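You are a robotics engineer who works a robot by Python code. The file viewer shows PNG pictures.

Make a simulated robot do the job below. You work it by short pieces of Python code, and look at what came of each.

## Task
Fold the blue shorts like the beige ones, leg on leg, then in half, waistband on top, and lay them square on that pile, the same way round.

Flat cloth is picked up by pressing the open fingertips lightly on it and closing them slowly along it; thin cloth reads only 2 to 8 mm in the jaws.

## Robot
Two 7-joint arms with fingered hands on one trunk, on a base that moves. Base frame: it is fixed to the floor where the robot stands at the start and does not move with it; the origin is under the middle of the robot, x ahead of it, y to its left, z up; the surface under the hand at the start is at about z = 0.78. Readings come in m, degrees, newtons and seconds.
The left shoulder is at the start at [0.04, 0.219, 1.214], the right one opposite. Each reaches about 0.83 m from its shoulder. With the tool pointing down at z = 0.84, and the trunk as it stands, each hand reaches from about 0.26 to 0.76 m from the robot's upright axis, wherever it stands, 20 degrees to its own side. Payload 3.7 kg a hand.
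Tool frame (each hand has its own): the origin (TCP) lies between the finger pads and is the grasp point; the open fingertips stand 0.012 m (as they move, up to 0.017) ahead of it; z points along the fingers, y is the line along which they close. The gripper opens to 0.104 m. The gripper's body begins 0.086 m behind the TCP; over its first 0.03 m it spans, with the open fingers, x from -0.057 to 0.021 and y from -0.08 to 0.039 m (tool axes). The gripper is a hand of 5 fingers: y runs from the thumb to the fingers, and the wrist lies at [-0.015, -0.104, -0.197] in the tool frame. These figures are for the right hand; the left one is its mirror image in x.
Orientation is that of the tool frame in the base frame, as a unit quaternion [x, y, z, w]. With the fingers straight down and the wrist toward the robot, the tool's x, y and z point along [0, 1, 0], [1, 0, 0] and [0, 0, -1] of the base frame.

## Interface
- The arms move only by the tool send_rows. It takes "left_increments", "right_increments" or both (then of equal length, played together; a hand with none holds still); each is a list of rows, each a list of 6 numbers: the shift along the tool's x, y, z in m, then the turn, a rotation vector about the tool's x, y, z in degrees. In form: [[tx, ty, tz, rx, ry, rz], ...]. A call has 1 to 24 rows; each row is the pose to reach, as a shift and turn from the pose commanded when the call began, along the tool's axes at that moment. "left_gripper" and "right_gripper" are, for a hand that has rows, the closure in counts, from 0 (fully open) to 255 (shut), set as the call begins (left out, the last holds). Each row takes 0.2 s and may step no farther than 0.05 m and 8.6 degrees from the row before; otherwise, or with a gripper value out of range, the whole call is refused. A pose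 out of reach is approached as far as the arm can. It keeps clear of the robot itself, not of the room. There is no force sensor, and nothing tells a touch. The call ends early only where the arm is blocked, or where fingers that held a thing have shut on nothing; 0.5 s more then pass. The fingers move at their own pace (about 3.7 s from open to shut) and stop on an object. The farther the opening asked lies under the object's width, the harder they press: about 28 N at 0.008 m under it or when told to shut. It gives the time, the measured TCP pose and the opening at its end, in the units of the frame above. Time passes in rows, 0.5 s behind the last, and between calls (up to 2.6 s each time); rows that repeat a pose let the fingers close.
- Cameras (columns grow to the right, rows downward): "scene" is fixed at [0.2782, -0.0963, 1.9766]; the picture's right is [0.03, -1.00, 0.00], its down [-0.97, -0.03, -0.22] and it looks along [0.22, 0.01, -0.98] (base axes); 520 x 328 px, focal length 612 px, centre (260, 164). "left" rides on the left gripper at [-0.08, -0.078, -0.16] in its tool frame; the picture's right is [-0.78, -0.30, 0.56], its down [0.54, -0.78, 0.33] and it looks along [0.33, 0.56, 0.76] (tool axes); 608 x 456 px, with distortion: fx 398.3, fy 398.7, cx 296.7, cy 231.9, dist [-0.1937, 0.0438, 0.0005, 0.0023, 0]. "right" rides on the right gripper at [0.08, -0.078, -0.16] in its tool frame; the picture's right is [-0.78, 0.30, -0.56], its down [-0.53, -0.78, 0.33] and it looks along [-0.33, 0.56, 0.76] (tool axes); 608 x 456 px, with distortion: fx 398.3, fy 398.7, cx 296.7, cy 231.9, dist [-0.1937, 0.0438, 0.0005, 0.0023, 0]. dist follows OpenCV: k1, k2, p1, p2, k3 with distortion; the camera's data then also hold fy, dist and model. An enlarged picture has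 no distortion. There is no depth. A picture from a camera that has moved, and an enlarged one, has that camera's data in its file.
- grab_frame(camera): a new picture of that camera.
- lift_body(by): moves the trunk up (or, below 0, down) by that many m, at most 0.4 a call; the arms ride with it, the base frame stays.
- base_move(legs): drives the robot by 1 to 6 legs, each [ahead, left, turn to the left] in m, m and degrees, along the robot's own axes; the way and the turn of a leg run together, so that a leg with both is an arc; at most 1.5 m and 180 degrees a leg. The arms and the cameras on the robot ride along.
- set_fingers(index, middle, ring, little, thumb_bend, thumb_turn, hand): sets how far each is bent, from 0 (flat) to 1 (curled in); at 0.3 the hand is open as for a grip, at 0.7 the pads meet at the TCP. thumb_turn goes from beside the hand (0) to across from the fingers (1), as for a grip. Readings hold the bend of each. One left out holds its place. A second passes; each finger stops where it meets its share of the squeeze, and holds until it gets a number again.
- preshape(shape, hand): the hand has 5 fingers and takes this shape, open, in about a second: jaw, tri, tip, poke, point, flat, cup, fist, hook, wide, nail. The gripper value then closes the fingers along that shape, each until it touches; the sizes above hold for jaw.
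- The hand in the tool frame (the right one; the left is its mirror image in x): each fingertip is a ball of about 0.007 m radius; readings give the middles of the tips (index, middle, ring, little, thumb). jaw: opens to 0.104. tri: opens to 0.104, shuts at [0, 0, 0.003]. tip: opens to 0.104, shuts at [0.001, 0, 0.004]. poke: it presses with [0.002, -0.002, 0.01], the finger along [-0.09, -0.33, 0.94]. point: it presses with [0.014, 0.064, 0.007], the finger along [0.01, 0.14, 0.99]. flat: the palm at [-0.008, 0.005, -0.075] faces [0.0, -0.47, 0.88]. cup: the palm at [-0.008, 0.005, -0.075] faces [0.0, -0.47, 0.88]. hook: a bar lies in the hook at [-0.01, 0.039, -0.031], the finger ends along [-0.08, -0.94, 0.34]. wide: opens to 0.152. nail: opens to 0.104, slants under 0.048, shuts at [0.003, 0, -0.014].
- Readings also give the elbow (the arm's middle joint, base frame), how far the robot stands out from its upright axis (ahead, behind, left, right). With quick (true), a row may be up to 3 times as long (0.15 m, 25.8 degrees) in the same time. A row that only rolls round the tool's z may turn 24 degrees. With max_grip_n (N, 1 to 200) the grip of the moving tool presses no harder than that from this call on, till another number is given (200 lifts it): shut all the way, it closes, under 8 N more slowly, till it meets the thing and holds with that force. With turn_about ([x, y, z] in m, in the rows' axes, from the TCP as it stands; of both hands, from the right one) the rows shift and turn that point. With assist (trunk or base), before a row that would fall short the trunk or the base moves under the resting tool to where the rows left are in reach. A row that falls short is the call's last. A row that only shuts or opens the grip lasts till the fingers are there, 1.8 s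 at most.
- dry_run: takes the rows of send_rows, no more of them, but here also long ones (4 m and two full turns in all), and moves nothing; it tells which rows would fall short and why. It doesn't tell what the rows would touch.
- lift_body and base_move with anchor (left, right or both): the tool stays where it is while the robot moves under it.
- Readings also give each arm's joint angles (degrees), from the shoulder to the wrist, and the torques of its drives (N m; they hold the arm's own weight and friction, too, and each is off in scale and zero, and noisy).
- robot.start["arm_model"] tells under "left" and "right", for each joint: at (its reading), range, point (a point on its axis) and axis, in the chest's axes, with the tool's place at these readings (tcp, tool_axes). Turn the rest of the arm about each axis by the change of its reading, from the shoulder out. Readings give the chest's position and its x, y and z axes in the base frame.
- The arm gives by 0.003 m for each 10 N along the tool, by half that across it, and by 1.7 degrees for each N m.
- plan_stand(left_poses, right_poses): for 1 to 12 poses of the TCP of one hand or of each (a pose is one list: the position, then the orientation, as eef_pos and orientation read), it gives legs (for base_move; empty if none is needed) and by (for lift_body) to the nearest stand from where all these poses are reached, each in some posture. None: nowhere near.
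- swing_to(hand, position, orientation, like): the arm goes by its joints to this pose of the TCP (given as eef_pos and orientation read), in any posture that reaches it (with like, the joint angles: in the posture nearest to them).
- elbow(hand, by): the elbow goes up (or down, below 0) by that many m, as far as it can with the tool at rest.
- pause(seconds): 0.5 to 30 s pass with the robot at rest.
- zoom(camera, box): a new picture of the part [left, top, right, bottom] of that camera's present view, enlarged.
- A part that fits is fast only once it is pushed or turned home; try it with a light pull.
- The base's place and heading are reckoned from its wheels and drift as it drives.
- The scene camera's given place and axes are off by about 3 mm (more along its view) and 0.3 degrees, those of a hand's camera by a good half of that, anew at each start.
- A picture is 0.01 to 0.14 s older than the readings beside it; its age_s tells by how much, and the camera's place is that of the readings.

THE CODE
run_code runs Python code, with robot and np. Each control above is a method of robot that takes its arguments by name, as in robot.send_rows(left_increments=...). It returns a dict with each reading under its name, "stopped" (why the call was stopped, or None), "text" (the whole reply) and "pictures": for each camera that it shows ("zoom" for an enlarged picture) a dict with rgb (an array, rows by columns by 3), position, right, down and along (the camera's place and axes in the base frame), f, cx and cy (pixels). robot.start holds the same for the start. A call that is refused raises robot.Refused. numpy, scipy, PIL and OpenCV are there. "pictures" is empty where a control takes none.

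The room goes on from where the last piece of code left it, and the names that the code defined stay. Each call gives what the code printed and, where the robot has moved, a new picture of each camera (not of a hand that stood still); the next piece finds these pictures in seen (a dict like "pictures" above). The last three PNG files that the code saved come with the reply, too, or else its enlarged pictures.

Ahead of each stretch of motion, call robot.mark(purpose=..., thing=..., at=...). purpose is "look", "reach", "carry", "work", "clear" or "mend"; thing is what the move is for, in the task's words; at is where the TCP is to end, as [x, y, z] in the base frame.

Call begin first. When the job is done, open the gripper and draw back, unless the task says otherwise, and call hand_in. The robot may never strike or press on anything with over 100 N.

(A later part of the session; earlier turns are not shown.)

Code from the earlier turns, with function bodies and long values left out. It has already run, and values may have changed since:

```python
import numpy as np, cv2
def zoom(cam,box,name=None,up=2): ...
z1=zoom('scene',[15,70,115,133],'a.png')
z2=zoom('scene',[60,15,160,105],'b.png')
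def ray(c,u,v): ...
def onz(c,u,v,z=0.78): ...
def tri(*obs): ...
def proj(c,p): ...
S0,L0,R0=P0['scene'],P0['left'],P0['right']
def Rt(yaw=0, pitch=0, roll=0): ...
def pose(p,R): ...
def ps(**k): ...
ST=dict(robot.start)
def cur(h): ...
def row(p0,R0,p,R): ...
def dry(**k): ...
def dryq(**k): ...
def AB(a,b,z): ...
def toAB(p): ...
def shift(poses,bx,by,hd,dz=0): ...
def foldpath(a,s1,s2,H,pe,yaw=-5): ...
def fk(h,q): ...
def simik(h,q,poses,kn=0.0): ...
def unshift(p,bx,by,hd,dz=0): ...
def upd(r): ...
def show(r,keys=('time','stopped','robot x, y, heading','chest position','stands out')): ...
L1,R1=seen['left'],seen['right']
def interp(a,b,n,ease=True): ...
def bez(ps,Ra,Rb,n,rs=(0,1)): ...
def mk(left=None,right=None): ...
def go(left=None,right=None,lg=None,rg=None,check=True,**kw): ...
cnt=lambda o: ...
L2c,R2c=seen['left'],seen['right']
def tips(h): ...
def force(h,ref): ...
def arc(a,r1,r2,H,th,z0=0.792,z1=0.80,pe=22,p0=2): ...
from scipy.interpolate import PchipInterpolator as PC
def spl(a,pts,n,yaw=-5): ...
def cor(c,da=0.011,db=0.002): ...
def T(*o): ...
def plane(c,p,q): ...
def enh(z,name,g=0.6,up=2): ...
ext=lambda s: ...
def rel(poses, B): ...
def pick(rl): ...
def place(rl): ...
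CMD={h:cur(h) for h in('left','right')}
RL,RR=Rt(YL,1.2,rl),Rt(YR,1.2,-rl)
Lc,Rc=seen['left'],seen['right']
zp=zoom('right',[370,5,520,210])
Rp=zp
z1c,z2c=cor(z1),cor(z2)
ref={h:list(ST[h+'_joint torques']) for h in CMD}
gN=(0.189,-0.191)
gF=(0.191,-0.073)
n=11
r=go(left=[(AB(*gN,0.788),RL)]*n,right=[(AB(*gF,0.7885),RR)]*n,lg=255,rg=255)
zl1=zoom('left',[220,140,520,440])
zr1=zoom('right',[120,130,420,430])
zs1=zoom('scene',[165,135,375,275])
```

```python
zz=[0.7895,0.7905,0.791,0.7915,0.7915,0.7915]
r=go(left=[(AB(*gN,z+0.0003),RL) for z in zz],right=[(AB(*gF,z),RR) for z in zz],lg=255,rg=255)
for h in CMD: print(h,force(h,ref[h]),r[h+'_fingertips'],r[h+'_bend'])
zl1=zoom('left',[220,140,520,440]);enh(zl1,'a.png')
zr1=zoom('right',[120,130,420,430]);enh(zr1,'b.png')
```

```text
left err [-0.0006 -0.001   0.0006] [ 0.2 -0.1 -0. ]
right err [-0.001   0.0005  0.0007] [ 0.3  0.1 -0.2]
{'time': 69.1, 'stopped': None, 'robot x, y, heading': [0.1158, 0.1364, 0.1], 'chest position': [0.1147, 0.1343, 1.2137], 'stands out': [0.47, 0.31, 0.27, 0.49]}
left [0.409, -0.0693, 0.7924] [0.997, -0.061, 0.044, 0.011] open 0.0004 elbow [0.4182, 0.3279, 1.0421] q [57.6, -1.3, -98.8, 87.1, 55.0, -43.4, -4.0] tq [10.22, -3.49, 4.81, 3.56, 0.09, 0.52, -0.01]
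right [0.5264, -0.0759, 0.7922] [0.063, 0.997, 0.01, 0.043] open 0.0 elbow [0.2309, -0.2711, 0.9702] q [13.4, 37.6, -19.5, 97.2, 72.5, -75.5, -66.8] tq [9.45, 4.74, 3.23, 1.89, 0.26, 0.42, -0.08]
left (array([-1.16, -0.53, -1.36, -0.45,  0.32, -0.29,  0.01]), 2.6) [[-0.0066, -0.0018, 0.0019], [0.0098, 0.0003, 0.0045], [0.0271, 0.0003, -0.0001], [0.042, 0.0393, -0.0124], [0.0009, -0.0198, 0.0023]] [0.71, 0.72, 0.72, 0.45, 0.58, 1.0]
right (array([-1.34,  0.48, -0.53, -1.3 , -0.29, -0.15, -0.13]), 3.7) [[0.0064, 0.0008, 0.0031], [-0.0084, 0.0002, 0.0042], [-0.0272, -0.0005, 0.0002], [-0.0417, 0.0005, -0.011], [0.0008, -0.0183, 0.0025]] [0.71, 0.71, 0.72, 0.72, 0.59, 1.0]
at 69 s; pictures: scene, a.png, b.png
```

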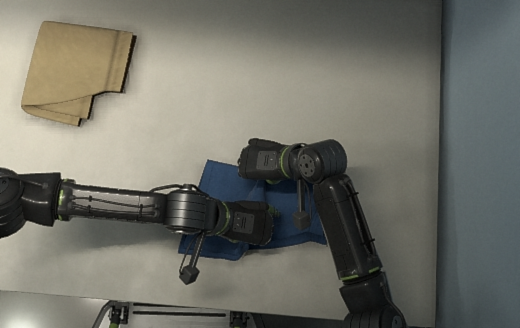

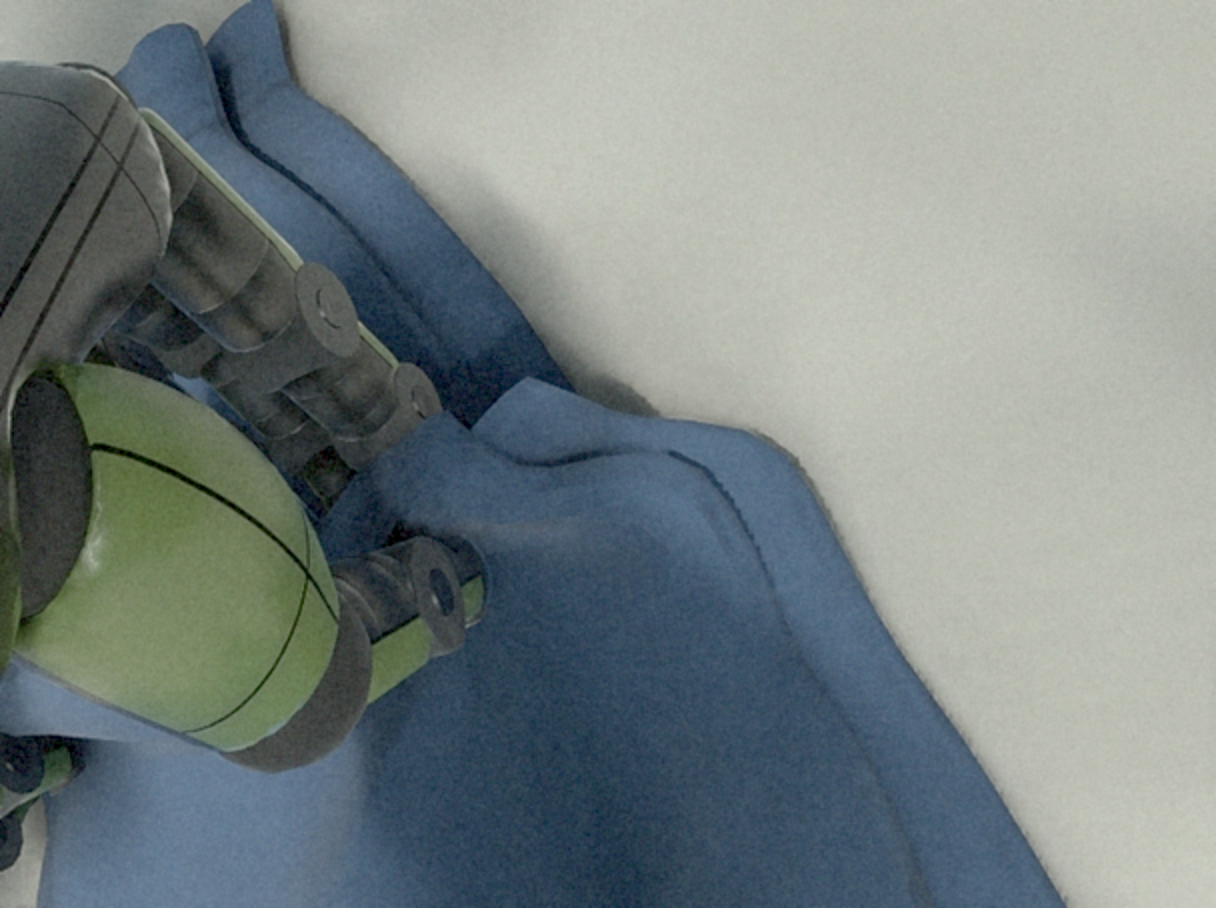

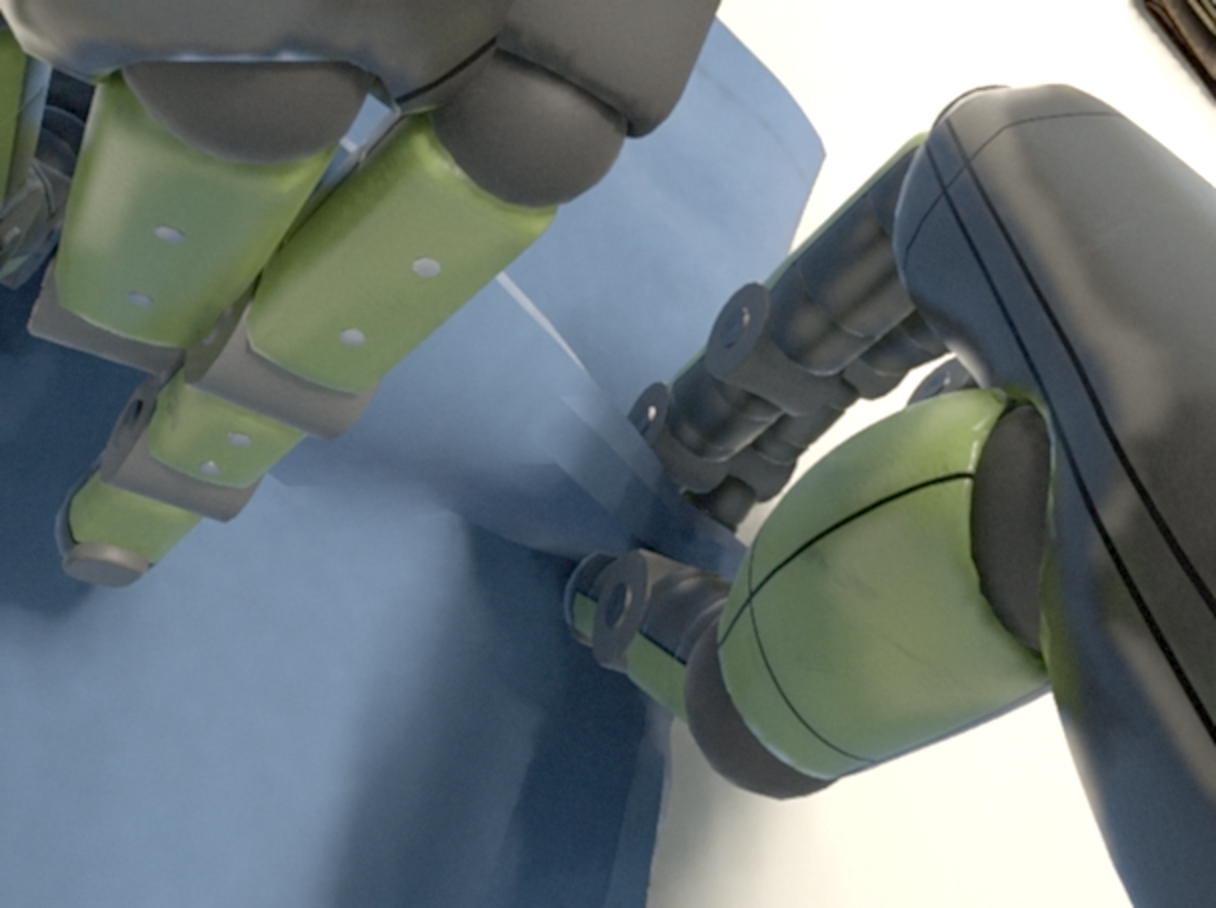

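```python
hN=(0.181,-0.191); hF=(0.200,-0.073)
Lq=bez([CMD['left'][0],AB(*gN,0.805),AB(*hN,0.825),AB(*hN,0.855)],RL,RL,8)
Rq=bez([CMD['right'][0],AB(*gF,0.805),AB(*hF,0.825),AB(*hF,0.855)],RR,RR,8)
r=go(left=Lq,right=Rq)
for h in CMD: print(h,r[h+'_fingertips'],r[h+'_bend'])
zl1=zoom('left',[200,120,540,456]);enh(zl1,'a.png')
zs1=zoom('scene',[165,135,375,275]);enh(zs1,'c.png')
```

```text
left err [-0.0008 -0.0007  0.0001] [ 0.1 -0.   0.1]
right err [-0.0009 -0.0004 -0.0004] [ 0.4  0.1 -0.2]
{'time': 71.1, 'stopped': None, 'robot x, y, heading': [0.1158, 0.1364, 0.1], 'chest position': [0.1153, 0.1337, 1.214], 'stands out': [0.47, 0.3, 0.27, 0.5]}
left [0.4082, -0.077, 0.8551] [0.997, -0.06, 0.043, 0.012] open 0.0004 elbow [0.4271, 0.3259, 1.056] q [60.1, -1.7, -91.6, 93.5, 56.2, -52.9, -2.0] tq [11.55, -3.89, 6.36, 3.92, -0.05, 0.9, -0.06]
right [0.5273, -0.0679, 0.8546] [0.063, 0.997, 0.011, 0.043] open 0.0 elbow [0.245, -0.2809, 0.984] q [17.4, 39.8, -18.4, 105.1, 74.5, -81.2, -57.8] tq [12.62, 4.78, 3.95, 2.48, 0.62, 0.56, 0.0]
left [[-0.0067, -0.0026, 0.0033], [0.0098, 0.0003, 0.0045], [0.0271, 0.0003, -0.0001], [0.042, 0.0393, -0.0124], [0.0002, -0.0183, 0.0017]] [0.71, 0.72, 0.72, 0.45, 0.58, 1.0]
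right [[0.0064, 0.0008, 0.0031], [-0.0084, 0.0002, 0.0042], [-0.0272, -0.0005, 0.0002], [-0.0417, 0.0005, -0.011], [0.0008, -0.0183, 0.0025]] [0.71, 0.71, 0.72, 0.72, 0.61, 1.0]
at 71 s; pictures: scene, right, left, a.png, c.png
```

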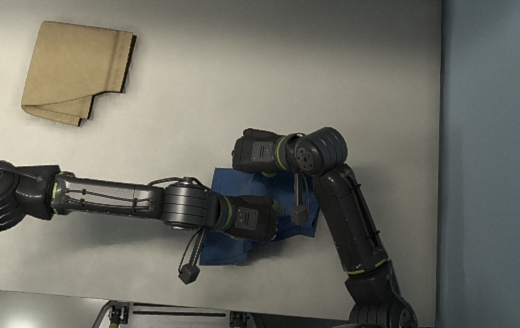

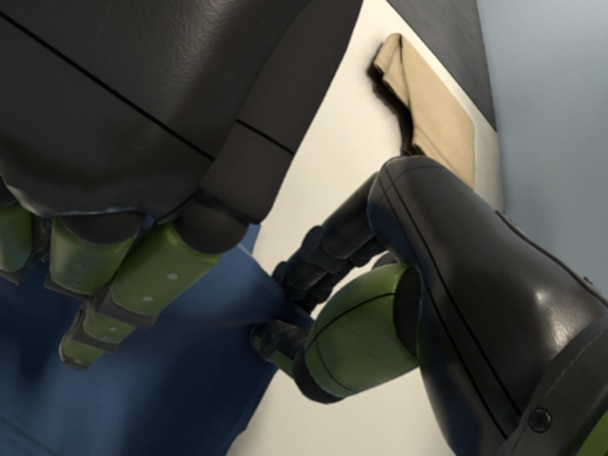

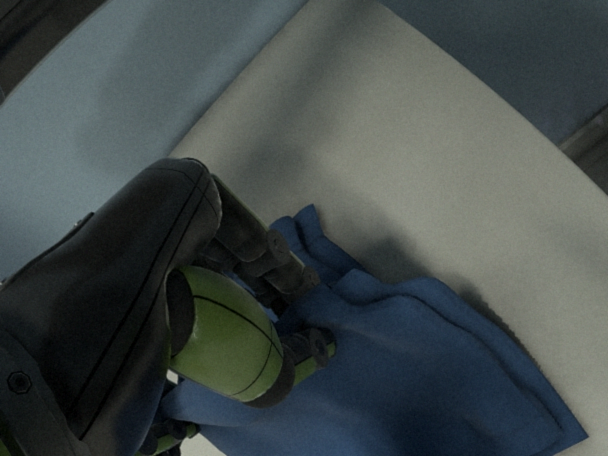

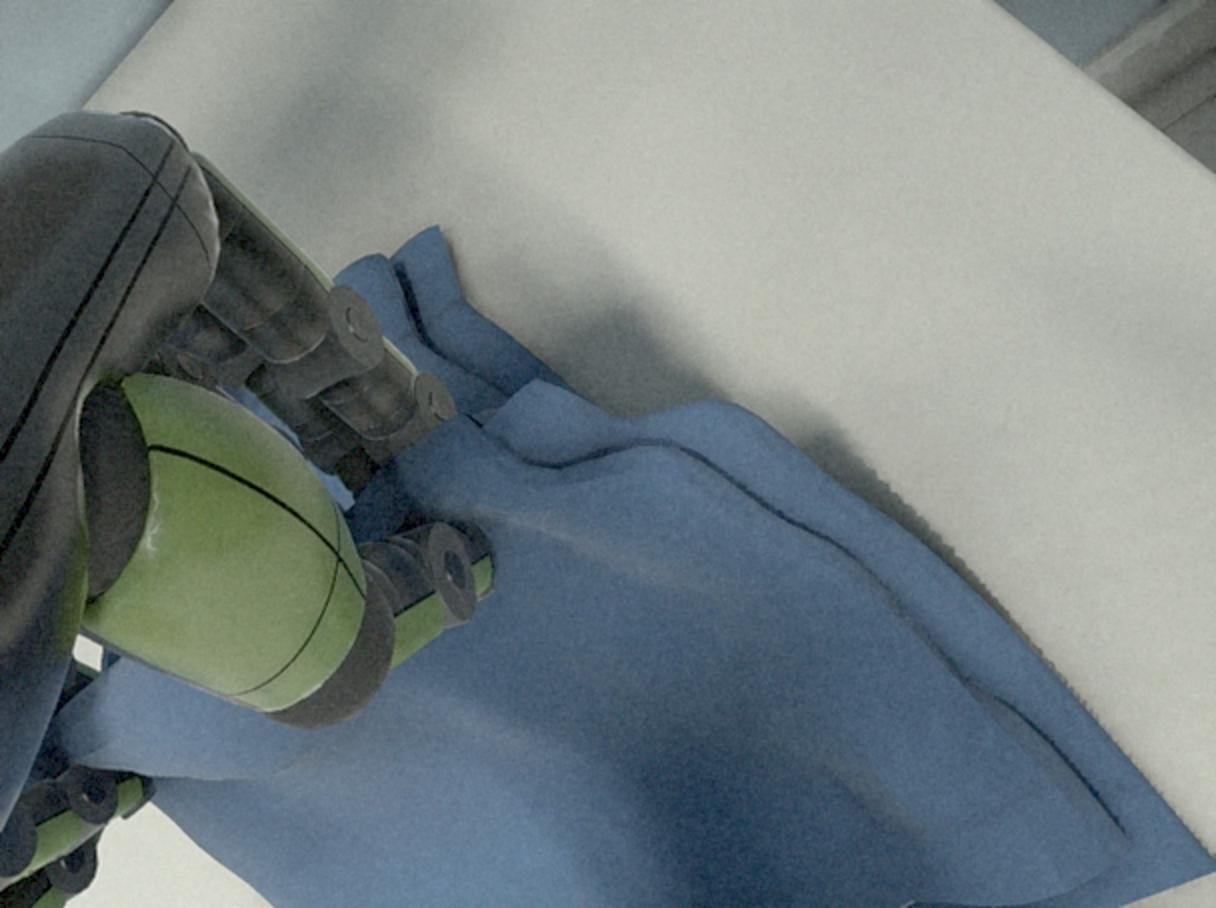

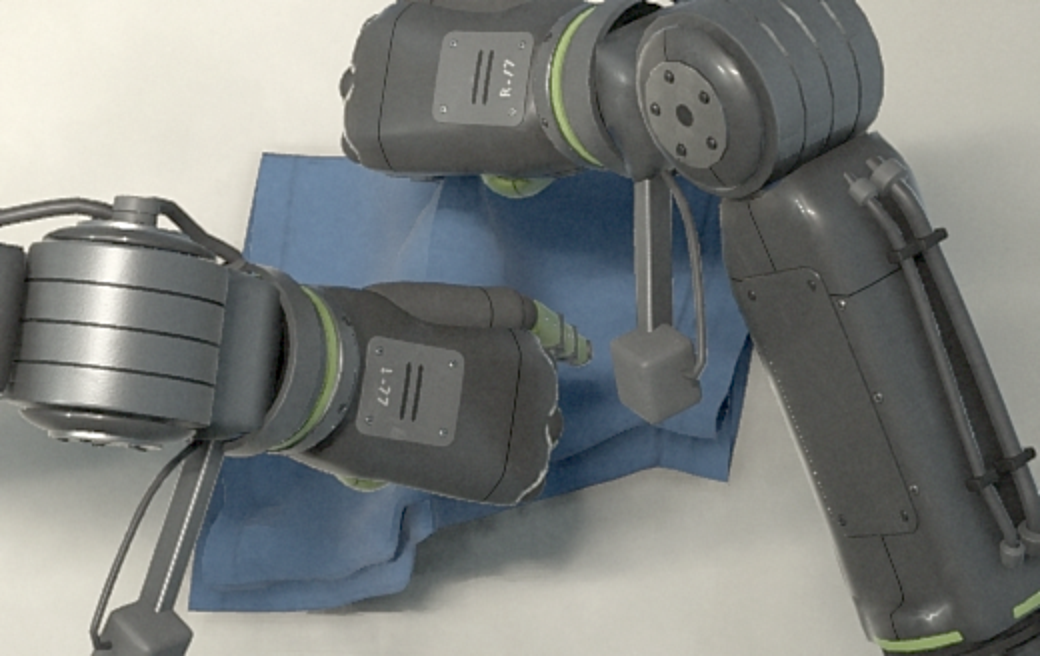

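```python
F0=np.array([0.839,0.382]); ap=np.array([0.1305,0.9914]); bp=np.array([0.9914,-0.1305])
def PP(a,b,z): return np.array([*(F0+a*ap+b*bp),z])
def toP(p): q=np.array(p[:2])-F0; return np.array([q@ap,q@bp])
OFF=np.array([0,-0.01,0])
def tcp(pinch,R): return (np.array(pinch)-R@OFF,R)
def both(a,z,pit=0,rl=5,db=0,sk=0):
    return tcp(PP(a+sk,-0.140+db,z),Rt(-97.5,1+pit,rl)),tcp(PP(a-sk,-0.022+db,z),Rt(82.5,1-pit,-rl))
d=np.array([0.035,0.03,0.14])
Lq=bez([CMD['left'][0],CMD['left'][0]+[0,0,0.11],CMD['left'][0]+d],RL,RL,10)
Rq=bez([CMD['right'][0],CMD['right'][0]+[0,0,0.11],CMD['right'][0]+d],RR,RR,10)
r=go(left=Lq,right=Rq)
for h in CMD: print(h,r[h+'_fingertips'])
for rl in(5,10,15):
  for B2 in[(0.21,0.14,25),(0.23,0.14,22),(0.23,0.14,26),(0.25,0.14,22)]:
    P=[both(-0.22,0.99,0,rl),both(-0.12,0.90,10,rl),both(-0.015,0.823,20,rl),both(0.01,0.86,15,rl)]
    t=dryq(left=rel([p[0] for p in P],B2),right=rel([p[1] for p in P],B2))
    print(rl,B2,[l[:120] for l in t.split('\n') if 'fingertips' not in l])
zl1=zoom('left',[200,120,540,456]);enh(zl1,'a.png')
```

```text
left err [-0.0002 -0.0011  0.0002] [ 0.2 -0.   0.2]
right err [-0.0001 -0.0004 -0.0007] [ 0.   0.1 -0.1]
{'time': 73.6, 'stopped': None, 'robot x, y, heading': [0.1158, 0.1364, 0.1], 'chest position': [0.1163, 0.1343, 1.2128], 'stands out': [0.51, 0.31, 0.28, 0.48]}
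left [0.4438, -0.0474, 0.9952] [0.997, -0.059, 0.043, 0.011] open 0.0004 elbow [0.458, 0.3481, 1.126] q [73.3, 2.1, -77.8, 101.1, 71.9, -65.9, -2.8] tq [12.52, -1.43, 6.66, 2.73, -0.11, 0.92, -0.08]
right [0.5631, -0.0379, 0.9943] [0.062, 0.997, 0.008, 0.043] open 0.0 elbow [0.3349, -0.2639, 1.026] q [40.1, 36.0, -20.8, 106.6, 79.5, -96.2, -41.3] tq [15.28, 3.06, 4.39, 1.71, 0.46, 0.79, -0.06]
left [[-0.0067, -0.0026, 0.0033], [0.0098, 0.0003, 0.0045], [0.0271, 0.0003, -0.0001], [0.042, 0.0393, -0.0124], [0.0002, -0.0183, 0.0017]]
right [[0.0064, 0.0008, 0.0031], [-0.0084, 0.0002, 0.0042], [-0.0272, -0.0005, 0.0002], [-0.0417, 0.0005, -0.011], [0.0008, -0.0183, 0.0025]]
5 (0.21, 0.14, 25) ['left hand would fall short: row 3, 4 (row 3: joint 4 at its end (1 is at the shoulder); short by 0.044 m and 3.0 degrees', 'right hand would fall short: row 3, 4 (row 3: the arm is stretched; short by 0.026 m and 2.0 degrees; no clear posture r']
5 (0.23, 0.14, 22) ['left hand would fall short: row 3 (row 3: the arm is stretched; short by 0.004 m and 0.0 degrees; another posture of the', 'right hand would fall short: row 3, 4 (row 3: the arm is stretched; short by 0.022 m and 2.0 degrees; no clear posture r']
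5 (0.23, 0.14, 26) ['left hand would fall short: row 3, 4 (row 3: the arm is stretched; short by 0.023 m and 2.0 degrees; the last pose is in', 'right hand would fall short: row 3 (row 3: the arm is stretched; short by 0.006 m and 0.0 degrees; the last pose is in r']
5 (0.25, 0.14, 22) ['right hand would fall short: row 3 (row 3: the arm is stretched; short by 0.006 m and 0.0 degrees; the last pose is in r']
10 (0.21, 0.14, 25) ['left hand would fall short: row 3, 4 (row 3: the arm is stretched; short by 0.023 m and 2.0 degrees; the last pose is in', 'right hand would fall short: row 3, 4 (row 3: the arm is stretched; short by 0.013 m and 1.0 degrees; the last pose is i']
10 (0.23, 0.14, 22) ['right hand would fall short: row 3, 4 (row 3: the arm is stretched; short by 0.01 m and 1.0 degrees; the last pose is in']
10 (0.23, 0.14, 26) ['left hand would fall short: row 3 (row 3: the arm is stretched; short by 0.004 m and 0.0 degrees; another posture of the']
10 (0.25, 0.14, 22) ['every row is in reach']
15 (0.21, 0.14, 25) ['left hand would fall short: row 3 (row 3: the arm is stretched; short by 0.005 m and 0.0 degrees; another posture of the']
15 (0.23, 0.14, 22) ['every row is in reach']
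15 (0.23, 0.14, 26) ['every row is in reach']
15 (0.25, 0.14, 22) ['every row is in reach']
at 75 s; pictures: scene, right, left, a.png
```

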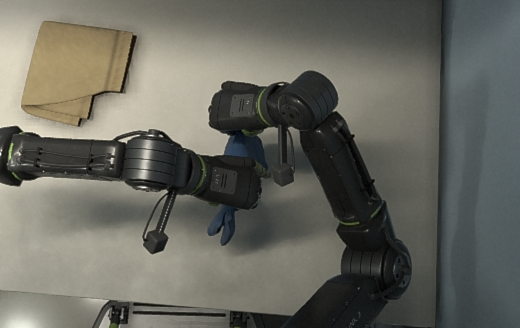

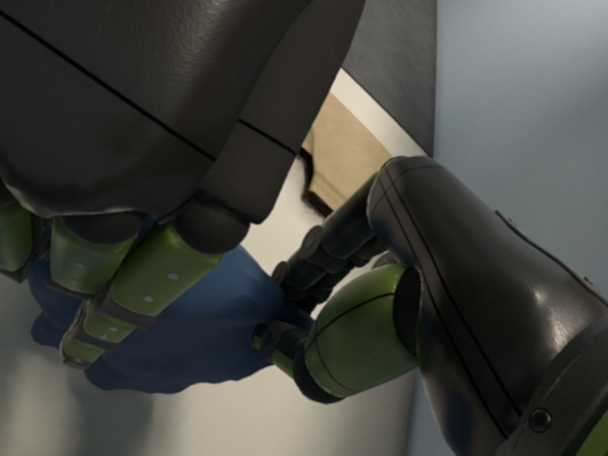

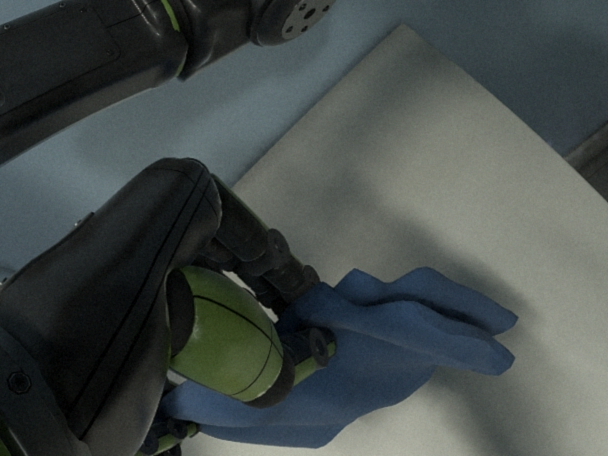

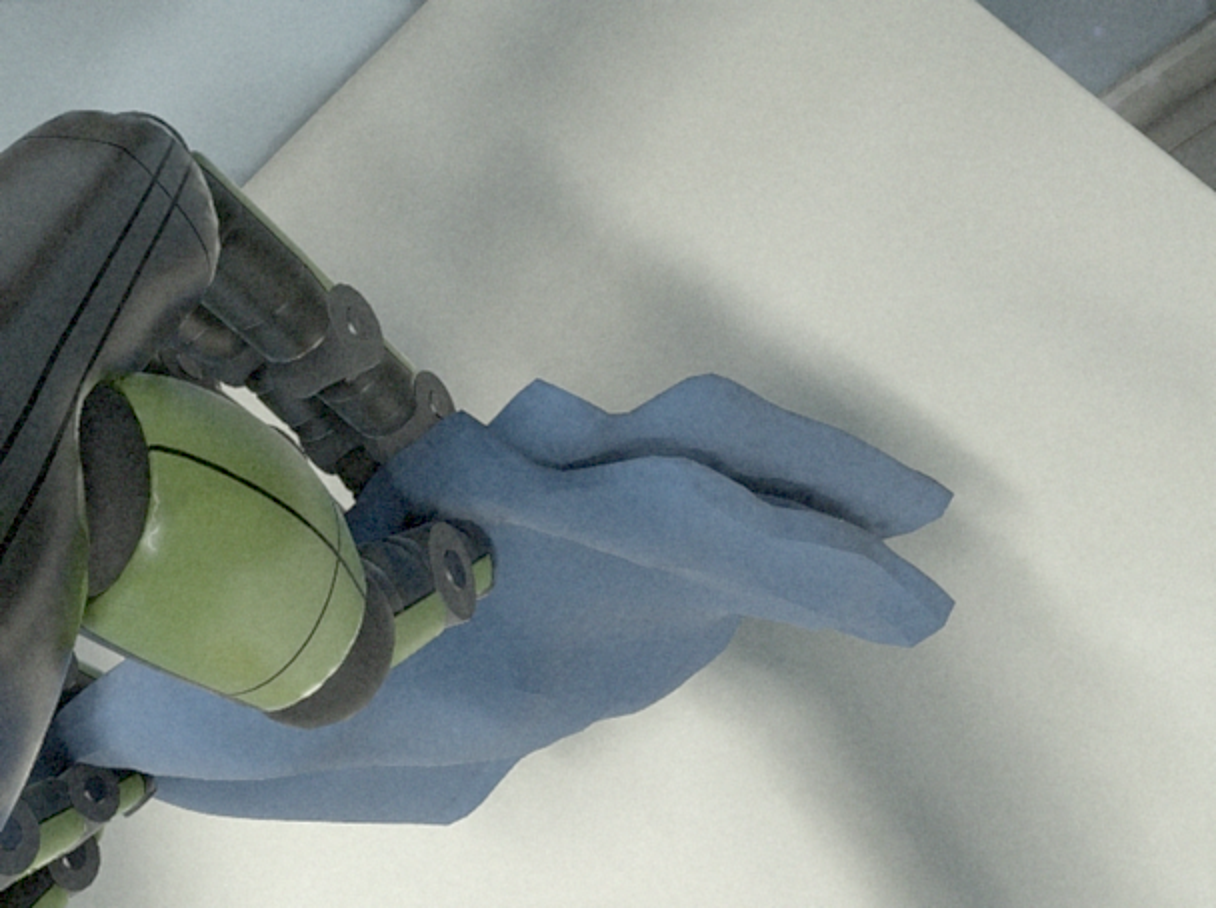

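```python
robot.mark(purpose='carry',thing='folded blue shorts, onto the beige pile',at=[float(x) for x in both(-0.02,0.825,20,12)[0][0]])
r=upd(robot.base_move(legs=[[0.125,-0.015,23]])); show(r)
CMD={h:cur(h) for h in('left','right')}
for h in CMD: print(h,toP(CMD[h][0]),r[h+'_fingertips'])
```

```text
{'time': 77.6, 'stopped': None, 'robot x, y, heading': [0.2377, 0.1462, 22.0], 'chest position': [0.2425, 0.146, 1.2127], 'stands out': [0.51, 0.31, 0.28, 0.48]}
left [0.6139, 0.0992, 0.9946] [0.99, 0.132, 0.043, 0.003] open 0.0 elbow [0.4799, 0.4708, 1.126] q [73.3, 2.1, -77.8, 101.1, 71.9, -65.9, -2.8] tq [13.45, -1.93, 6.68, 2.66, -0.12, 0.87, 0.01]
right [0.7208, 0.1526, 0.9944] [-0.129, 0.991, 0.017, 0.041] open 0.0 elbow [0.5929, -0.1419, 1.025] q [39.9, 36.0, -20.6, 106.8, 79.4, -96.0, -41.2] tq [16.36, 3.16, 4.18, 1.1, 0.54, 0.7, -0.07]
left [-0.3097 -0.1863] [[-0.0056, -0.0008, 0.0036], [0.0098, 0.0003, 0.0045], [0.0271, 0.0003, -0.0001], [0.042, 0.0393, -0.0124], [0.0015, -0.0194, 0.0021]]
right [-0.2429 -0.0872] [[0.0064, 0.0008, 0.0031], [-0.0084, 0.0002, 0.0042], [-0.0272, -0.0005, 0.0002], [-0.0417, 0.0005, -0.011], [0.0018, -0.0158, 0.0015]]
at 78 s; pictures: scene, right, left
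```

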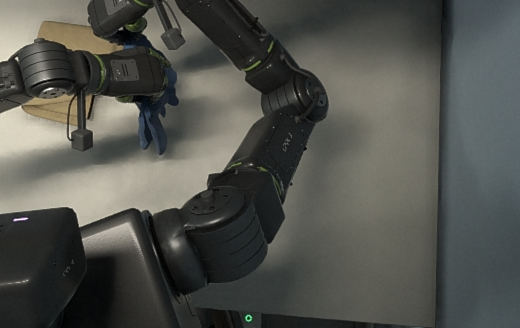

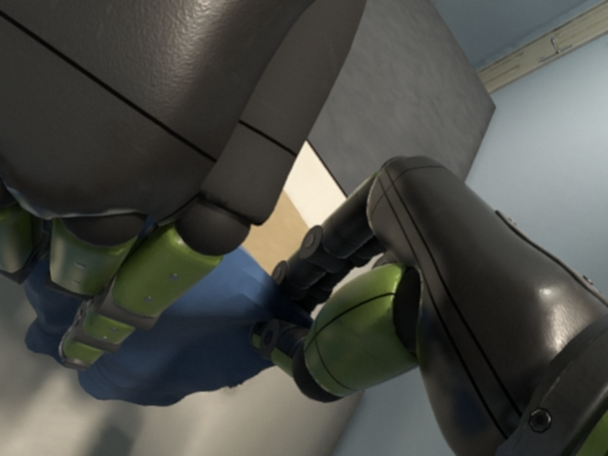

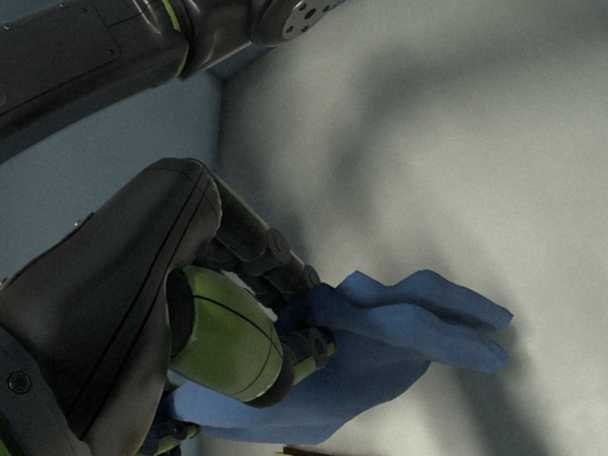

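```python
Lc=seen['left']; print('table corner',onz(Lc,221,76),onz(R0,375,114),onz(R1,358,137),onz(R2c,463,173))
def pathP(pts,n):
    pts=np.array(pts,float); f=PC(np.linspace(0,1,len(pts)),pts)
    s=np.linspace(0,1,n+1)[1:]; s=0.6*s+0.4*(3*s*s-2*s**3)
    P=[both(*x) for x in f(s)]; return [p[0] for p in P],[p[1] for p in P]
s0=both(-0.285,0.972,0,8)
Lq=interp(CMD['left'],s0[0],8); Rq=interp(CMD['right'],s0[1],8)
L_,R_=pathP([(-0.285,0.972,0,8),(-0.245,0.935,3,9),(-0.20,0.906,6,10),(-0.15,0.887,9,11),(-0.10,0.868,12,12)],14)
Le,Re=pathP([(-0.10,0.868,12,12),(-0.015,0.823,20,13)],2)
print(robot.dry_run(**mk(Lq+L_+Le,Rq+R_+Re))['text'])
r=go(left=Lq+L_,right=Rq+R_)
if r:
    zs1=zoom('scene',[0,0,210,150]);enh(zs1,'c.png')
```

```text
table corner [ 0.9256 -0.4886  0.78  ] [ 0.9335 -0.4475  0.78  ] [ 0.9434 -0.4451  0.78  ] [ 0.9504 -0.4615  0.78  ]
every row is in reach
left fingertips at the last pose, as now bent (base frame): [[0.692, 0.376, 0.822], [0.708, 0.374, 0.825], [0.724, 0.375, 0.832], [0.731, 0.341, 0.861], [0.701, 0.393, 0.818]]
right fingertips at the last pose, as now bent (base frame): [[0.812, 0.378, 0.816], [0.826, 0.377, 0.818], [0.844, 0.378, 0.826], [0.856, 0.382, 0.839], [0.813, 0.363, 0.823]]
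left err [0.0003 0.0001 0.0002] [ 0.1  0.1 -0. ]
right err [ 0.0005  0.0002 -0.0007] [ 0.1 -0.1 -0. ]
{'time': 84.7, 'stopped': None, 'robot x, y, heading': [0.2376, 0.1461, 22.0], 'chest position': [0.2422, 0.1478, 1.2131], 'stands out': [0.64, 0.3, 0.38, 0.35]}
left [0.6862, 0.2916, 0.8704] [0.987, -0.053, 0.095, 0.118] open 0.0 elbow [0.403, 0.544, 1.0551] q [57.2, 19.5, -67.5, 71.9, 105.2, -67.1, -86.3] tq [15.29, -0.35, 5.84, 3.76, 0.84, 0.28, -0.03]
right [0.8059, 0.2957, 0.8654] [0.055, 0.988, -0.101, 0.098] open 0.0 elbow [0.6031, -0.001, 1.016] q [48.1, 12.1, -41.0, 73.9, 40.2, -77.4, -30.1] tq [21.0, -0.57, 3.52, 3.62, 0.1, 0.74, -0.03]
at 85 s; pictures: scene, right, left, c.png
```

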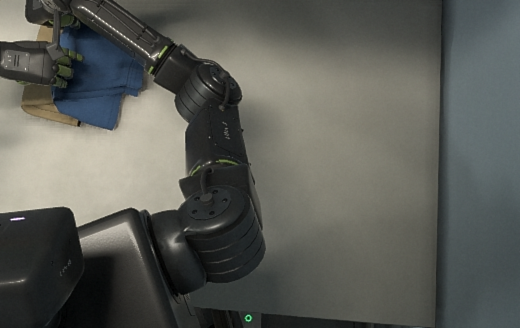

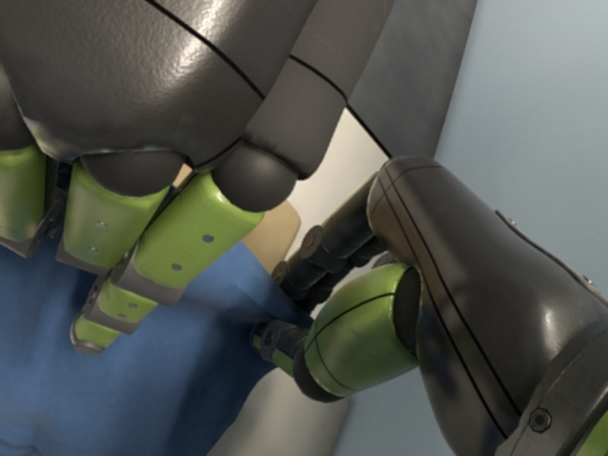

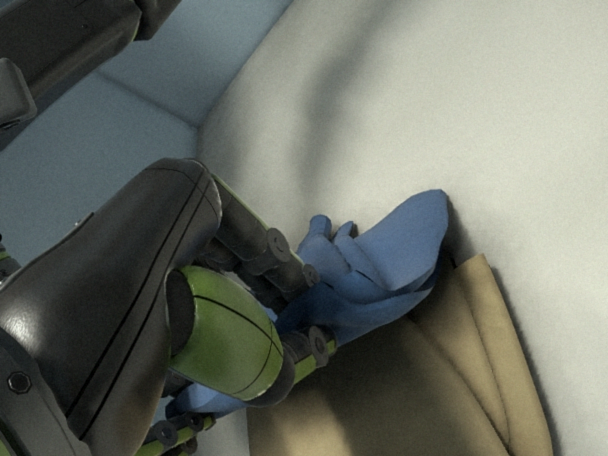

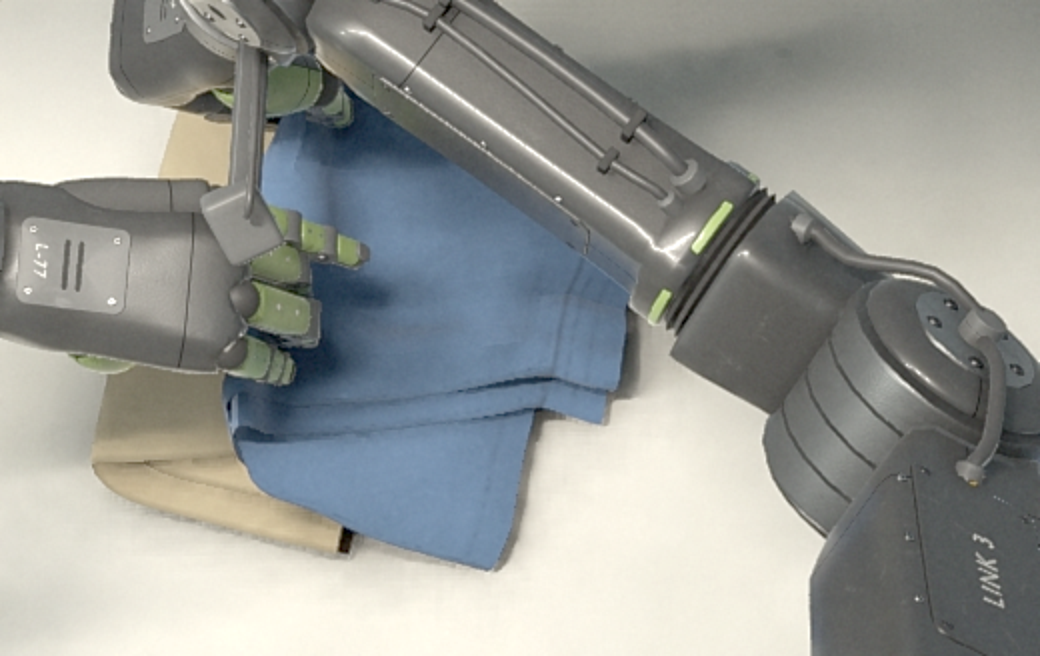

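```python
Lc,Rc=seen['left'],seen['right'];S=cor(zs1)
print('pile hem2 scene',toP(onz(S,339/2,553/2,0.795)),'hand',toP(onz(Lc,483,254,0.795)))
print('pile foldNear scene',toP(onz(S,92/2,462/2,0.803)))
print('pile far corner hand',toP(onz(Rc,300,215,0.80)),'far edge L',toP(onz(Lc,248,420,0.80)),toP(onz(Lc,249,450,0.80)))
for n,(u,v,z) in dict(wTop=(617,390,0.795),wTop2=(628,300,0.795),wIn=(605,423,0.79),hemOut=(495,571,0.787),hem2=(533,412,0.79)).items(): print(n,toP(onz(S,u/2,v/2,z)))
p,e=tri((S,495/2,571/2),(Lc,443,191));print(toP(p),p[2],e)
for h,(u,v) in dict(left=(286,370),right=(345,108)).items():
    t=tips(h); print(h,[ (proj(S,x)*2).round(0) for x in t],[toP(x).round(3) for x in t])
zl1=zoom('left',[220,150,560,456]);enh(zl1,'a.png')
```

```text
pile hem2 scene [-0.1192 -0.2116] hand [-0.1274 -0.2084]
pile foldNear scene [-0.0002 -0.1895]
pile far corner hand [-0.0092  0.0002] far edge L [-0.1118  0.0086] [-0.0882  0.0101]
wTop [-0.2289 -0.1137]
wTop2 [-0.2249 -0.0692]
wIn [-0.2254 -0.1288]
hemOut [-0.1893 -0.2065]
hem2 [-0.1912 -0.129 ]
[-0.1895 -0.2059] 0.7879565689171236 [0.0008, 0.0008]
left [array([306., 359.]), array([314., 325.]), array([313., 284.]), array([382., 249.]), array([270., 342.])] [array([-0.11 , -0.144]), array([-0.11 , -0.129]), array([-0.109, -0.113]), array([-0.143, -0.101]), array([-0.092, -0.139])]
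right [array([326., 113.]), array([334.,  80.]), array([335.,  37.]), array([324.,  -2.]), array([362., 103.])] [array([-0.09 , -0.027]), array([-0.09 , -0.011]), array([-0.089,  0.005]), array([-0.086,  0.017]), array([-0.107, -0.022])]
at 85 s; pictures: a.png
```

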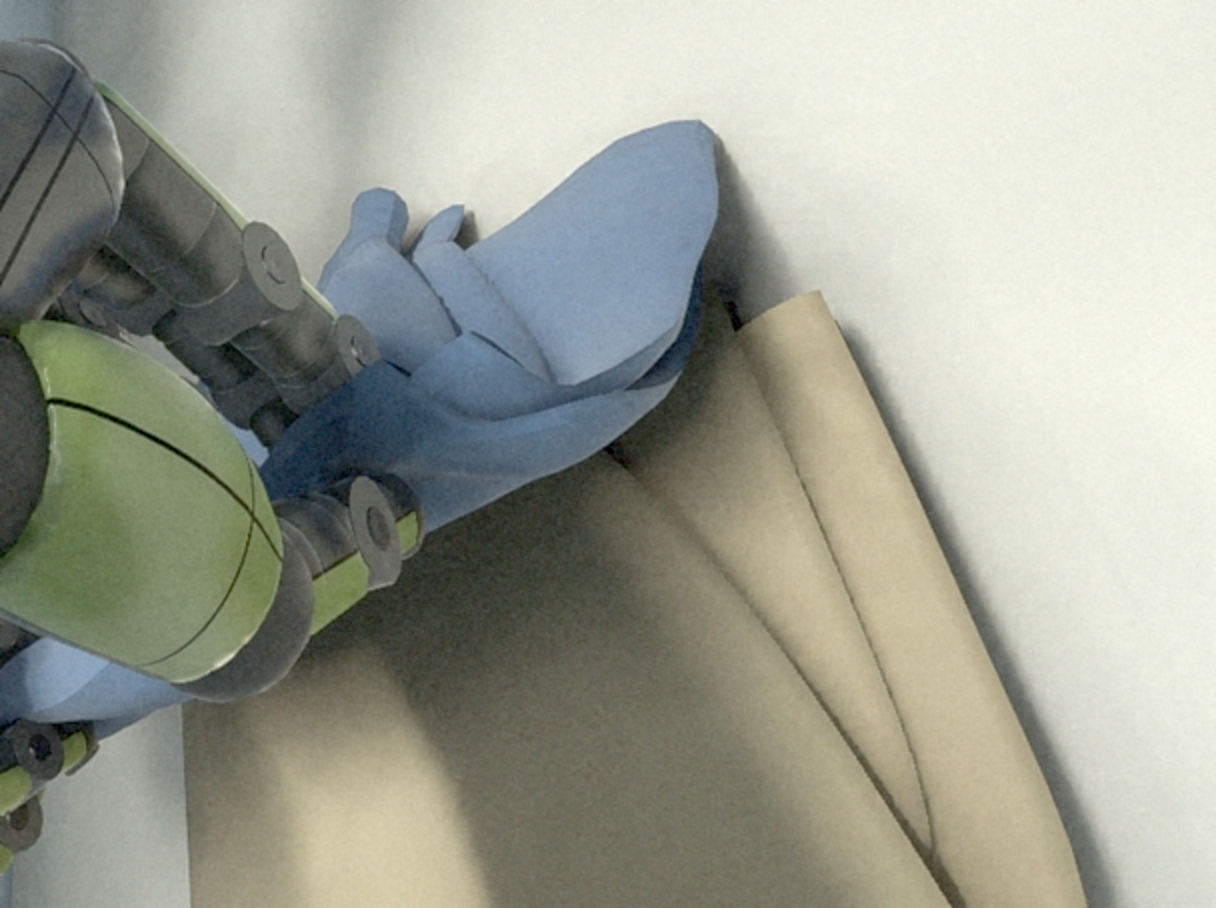

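```python
L_,R_=pathP([(-0.10,0.868,12,12),(-0.07,0.848,17,12.5),(-0.038,0.826,24,13)],7)
r=go(left=L_,right=R_)
if r:
    zs1=zoom('scene',[0,0,180,140]);enh(zs1,'c.png')
    zl1=zoom('left',[220,150,560,456]);enh(zl1,'a.png')
```

```text
left err [ 0.0002 -0.     -0.0002] [-0.  -0.1 -0.1]
right err [ 0.0002 -0.0008 -0.0003] [ 0.  -0.1 -0.3]
{'time': 87.5, 'stopped': None, 'robot x, y, heading': [0.2376, 0.1461, 22.0], 'chest position': [0.2422, 0.1483, 1.213], 'stands out': [0.68, 0.3, 0.37, 0.28]}
left [0.6943, 0.3536, 0.83] [0.969, -0.04, 0.097, 0.222] open 0.0 elbow [0.401, 0.5279, 1.036] q [53.0, 16.7, -58.8, 47.0, 116.5, -79.1, -110.9] tq [15.44, 0.49, 4.19, 3.63, 0.82, -0.2, -0.13]
right [0.8136, 0.3555, 0.8218] [0.044, 0.973, -0.205, 0.098] open 0.0 elbow [0.5991, 0.1069, 1.071] q [60.7, -5.8, -50.9, 36.9, 37.3, -70.0, -33.4] tq [22.73, -3.36, 2.13, 2.74, 0.03, 0.57, -0.03]
at 88 s; pictures: scene, right, left, c.png, a.png
```

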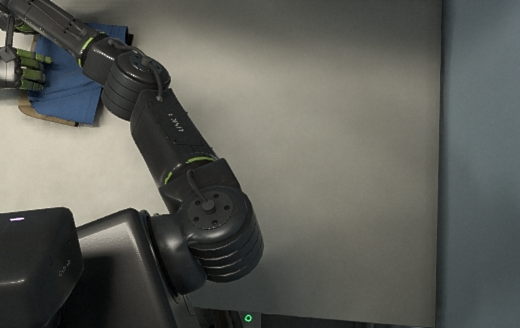

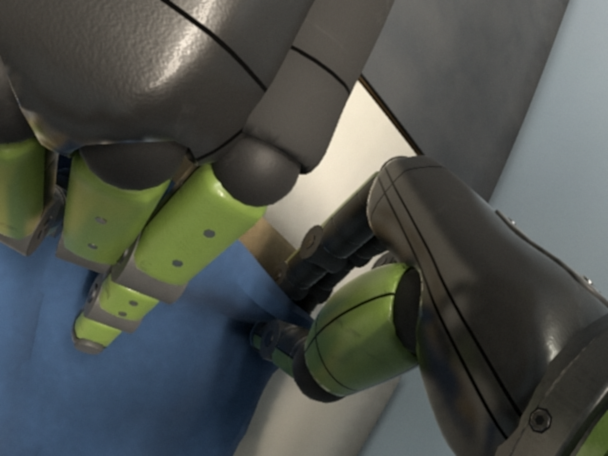

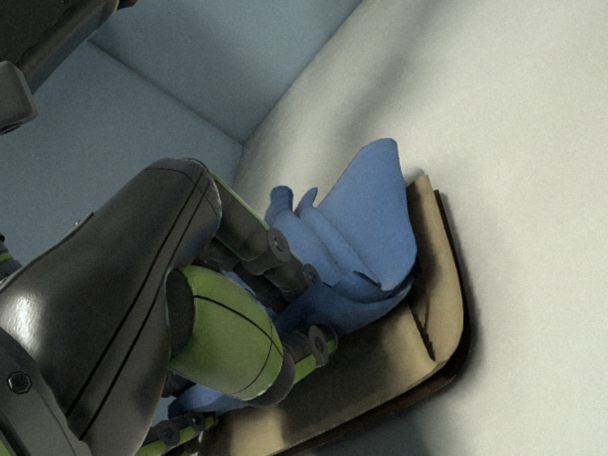

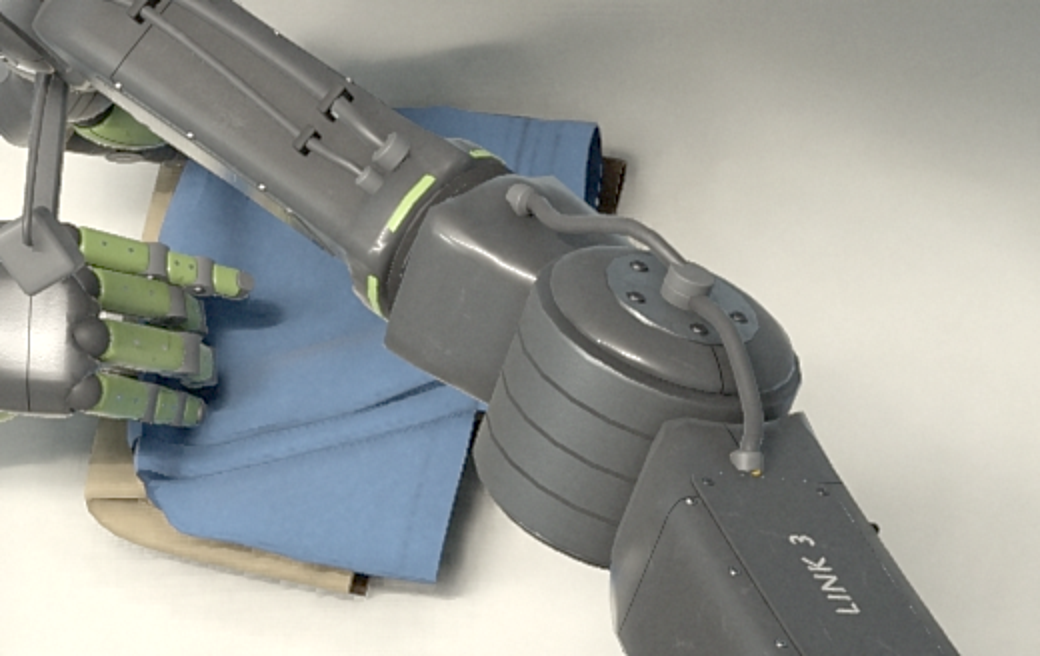

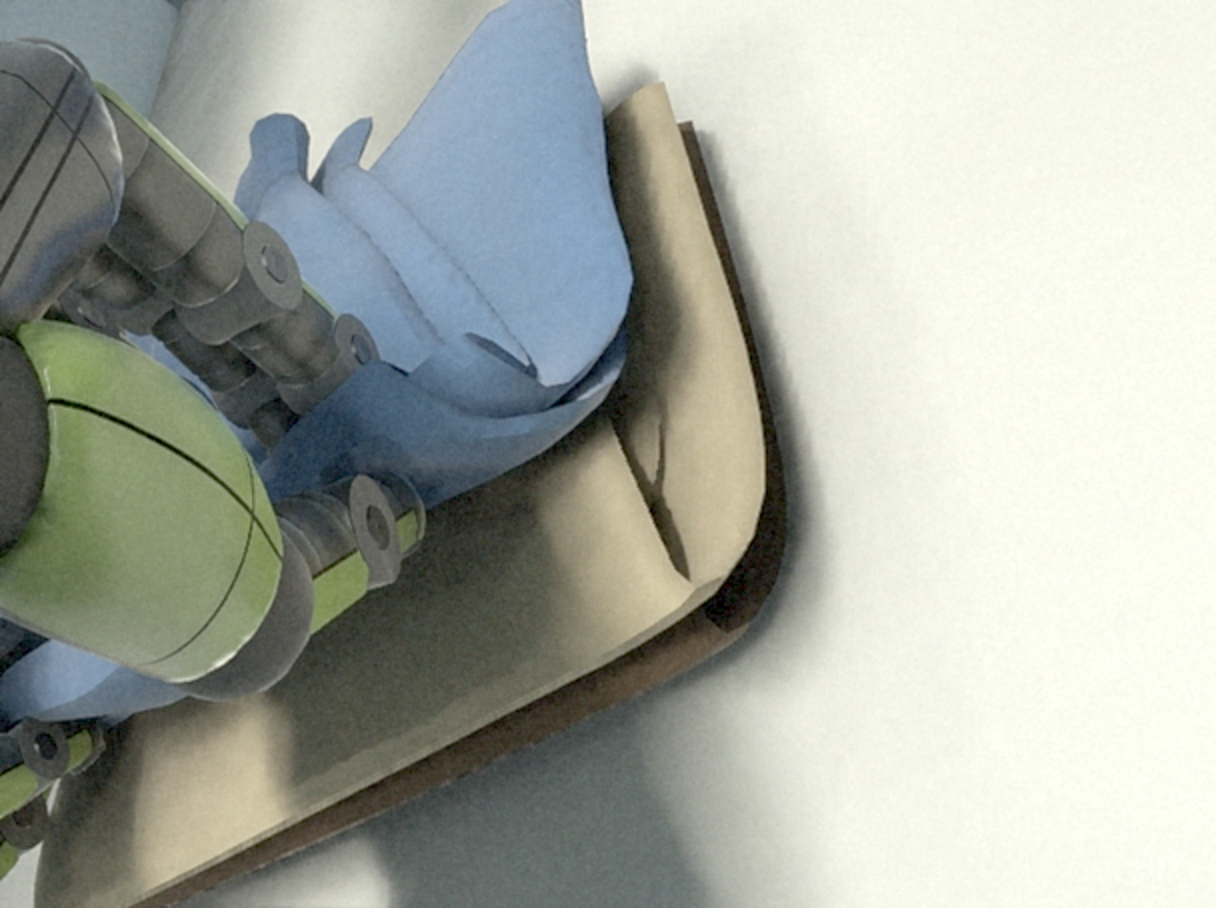

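```python
S=cor(zs1)
for n,(u,v,z) in dict(wFar=(598,123,0.812),wFar2=(603,160,0.803),far=(440,107,0.812),hemOut=(436,582,0.797),hem2=(476,412,0.80),foldNear=(135,470,0.822),foldMid=(165,230,0.825),foldFar=(190,165,0.825),notch=(178,532,0.81)).items(): print(n,toP(onz(S,u/2,v/2,z)))
for n,(u,v,z) in dict(hem2=(352,592,0.795),foldNear=(87,497,0.803)).items(): print('pile',n,toP(onz(S,u/2,v/2,z)))
for n,o in dict(hemOut=((S,436/2,582/2),(seen['left'],395,139)),).items():
    p,e=tri(*o);print(n,toP(p),p[2],e)
for n,(u,v,z) in dict(wTop=(305,125,0.812),wIn=(371,118,0.808),apex=(385,362,0.835),apex2=(470,335,0.83)).items(): print('L',n,toP(onz(zl1,u/2,v/2,z)))
print('pile foldNear L',toP(onz(zl1,697/2,590/2,0.802)))
```

```text
wFar [-0.1782  0.01  ]
wFar2 [-0.1813 -0.003 ]
far [-0.1081  0.0062]
hemOut [-0.1496 -0.2025]
hem2 [-0.1507 -0.1256]
foldNear [-0.0213 -0.1811]
foldMid [-0.0089 -0.0744]
foldFar [-0.0123 -0.0434]
notch [-0.0407 -0.2019]
pile hem2 [-0.1144 -0.2122]
pile foldNear [ 0.0045 -0.1912]
hemOut [-0.1542 -0.2058] 0.8113422832731738 [0.0003, 0.0003]
L wTop [-0.226  -0.0951]
L wIn [-0.1969 -0.1257]
L apex [-0.0463 -0.159 ]
L apex2 [-0.0441 -0.1748]
pile foldNear L [-0.0027 -0.1864]
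at 88 s; pictures: none, as the robot has not moved
```

```python
robot.mark(purpose='clear',thing='folded blue shorts',at=[float(x) for x in both(-0.015,0.885,14,13)[0][0]])
st=[(-0.038,0.827,24),(-0.037,0.829,24),(-0.036,0.831,23),(-0.034,0.834,22),(-0.031,0.839,21),(-0.027,0.848,19),(-0.022,0.862,17),(-0.018,0.877,15),(-0.016,0.888,14)]
P=[both(a,z,p,13) for a,z,p in st]
r=go(left=[p[0] for p in P],right=[p[1] for p in P],lg=cnt(0.045),rg=cnt(0.045))
if r:
    zs1=zoom('scene',[0,0,180,140]);enh(zs1,'c.png')
    zl1=zoom('left',[150,100,560,456]);enh(zl1,'a.png')
```

```text
left err [-0.0004  0.0005 -0.0007] [-0.  -0.3 -0.2]
right err [ 0.0003 -0.0011 -0.0001] [-0.2 -0.1 -0. ]
{'time': 89.8, 'stopped': None, 'robot x, y, heading': [0.2376, 0.1461, 22.0], 'chest position': [0.2423, 0.1485, 1.2122], 'stands out': [0.69, 0.31, 0.41, 0.3]}
left [0.6965, 0.3753, 0.8899] [0.984, -0.052, 0.106, 0.137] open 0.0452 elbow [0.3929, 0.5671, 1.0701] q [59.5, 24.2, -62.8, 63.6, 111.9, -76.0, -97.0] tq [16.08, 1.41, 5.9, 3.63, 1.03, 0.14, -0.04]
right [0.8167, 0.3776, 0.8857] [0.052, 0.986, -0.121, 0.106] open 0.0456 elbow [0.6269, 0.071, 1.087] q [64.8, 2.3, -58.8, 51.8, 49.9, -68.8, -25.4] tq [23.28, -2.08, 3.69, 2.55, 0.12, 0.56, 0.09]
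at 90 s; pictures: scene, right, left, c.png, a.png
```

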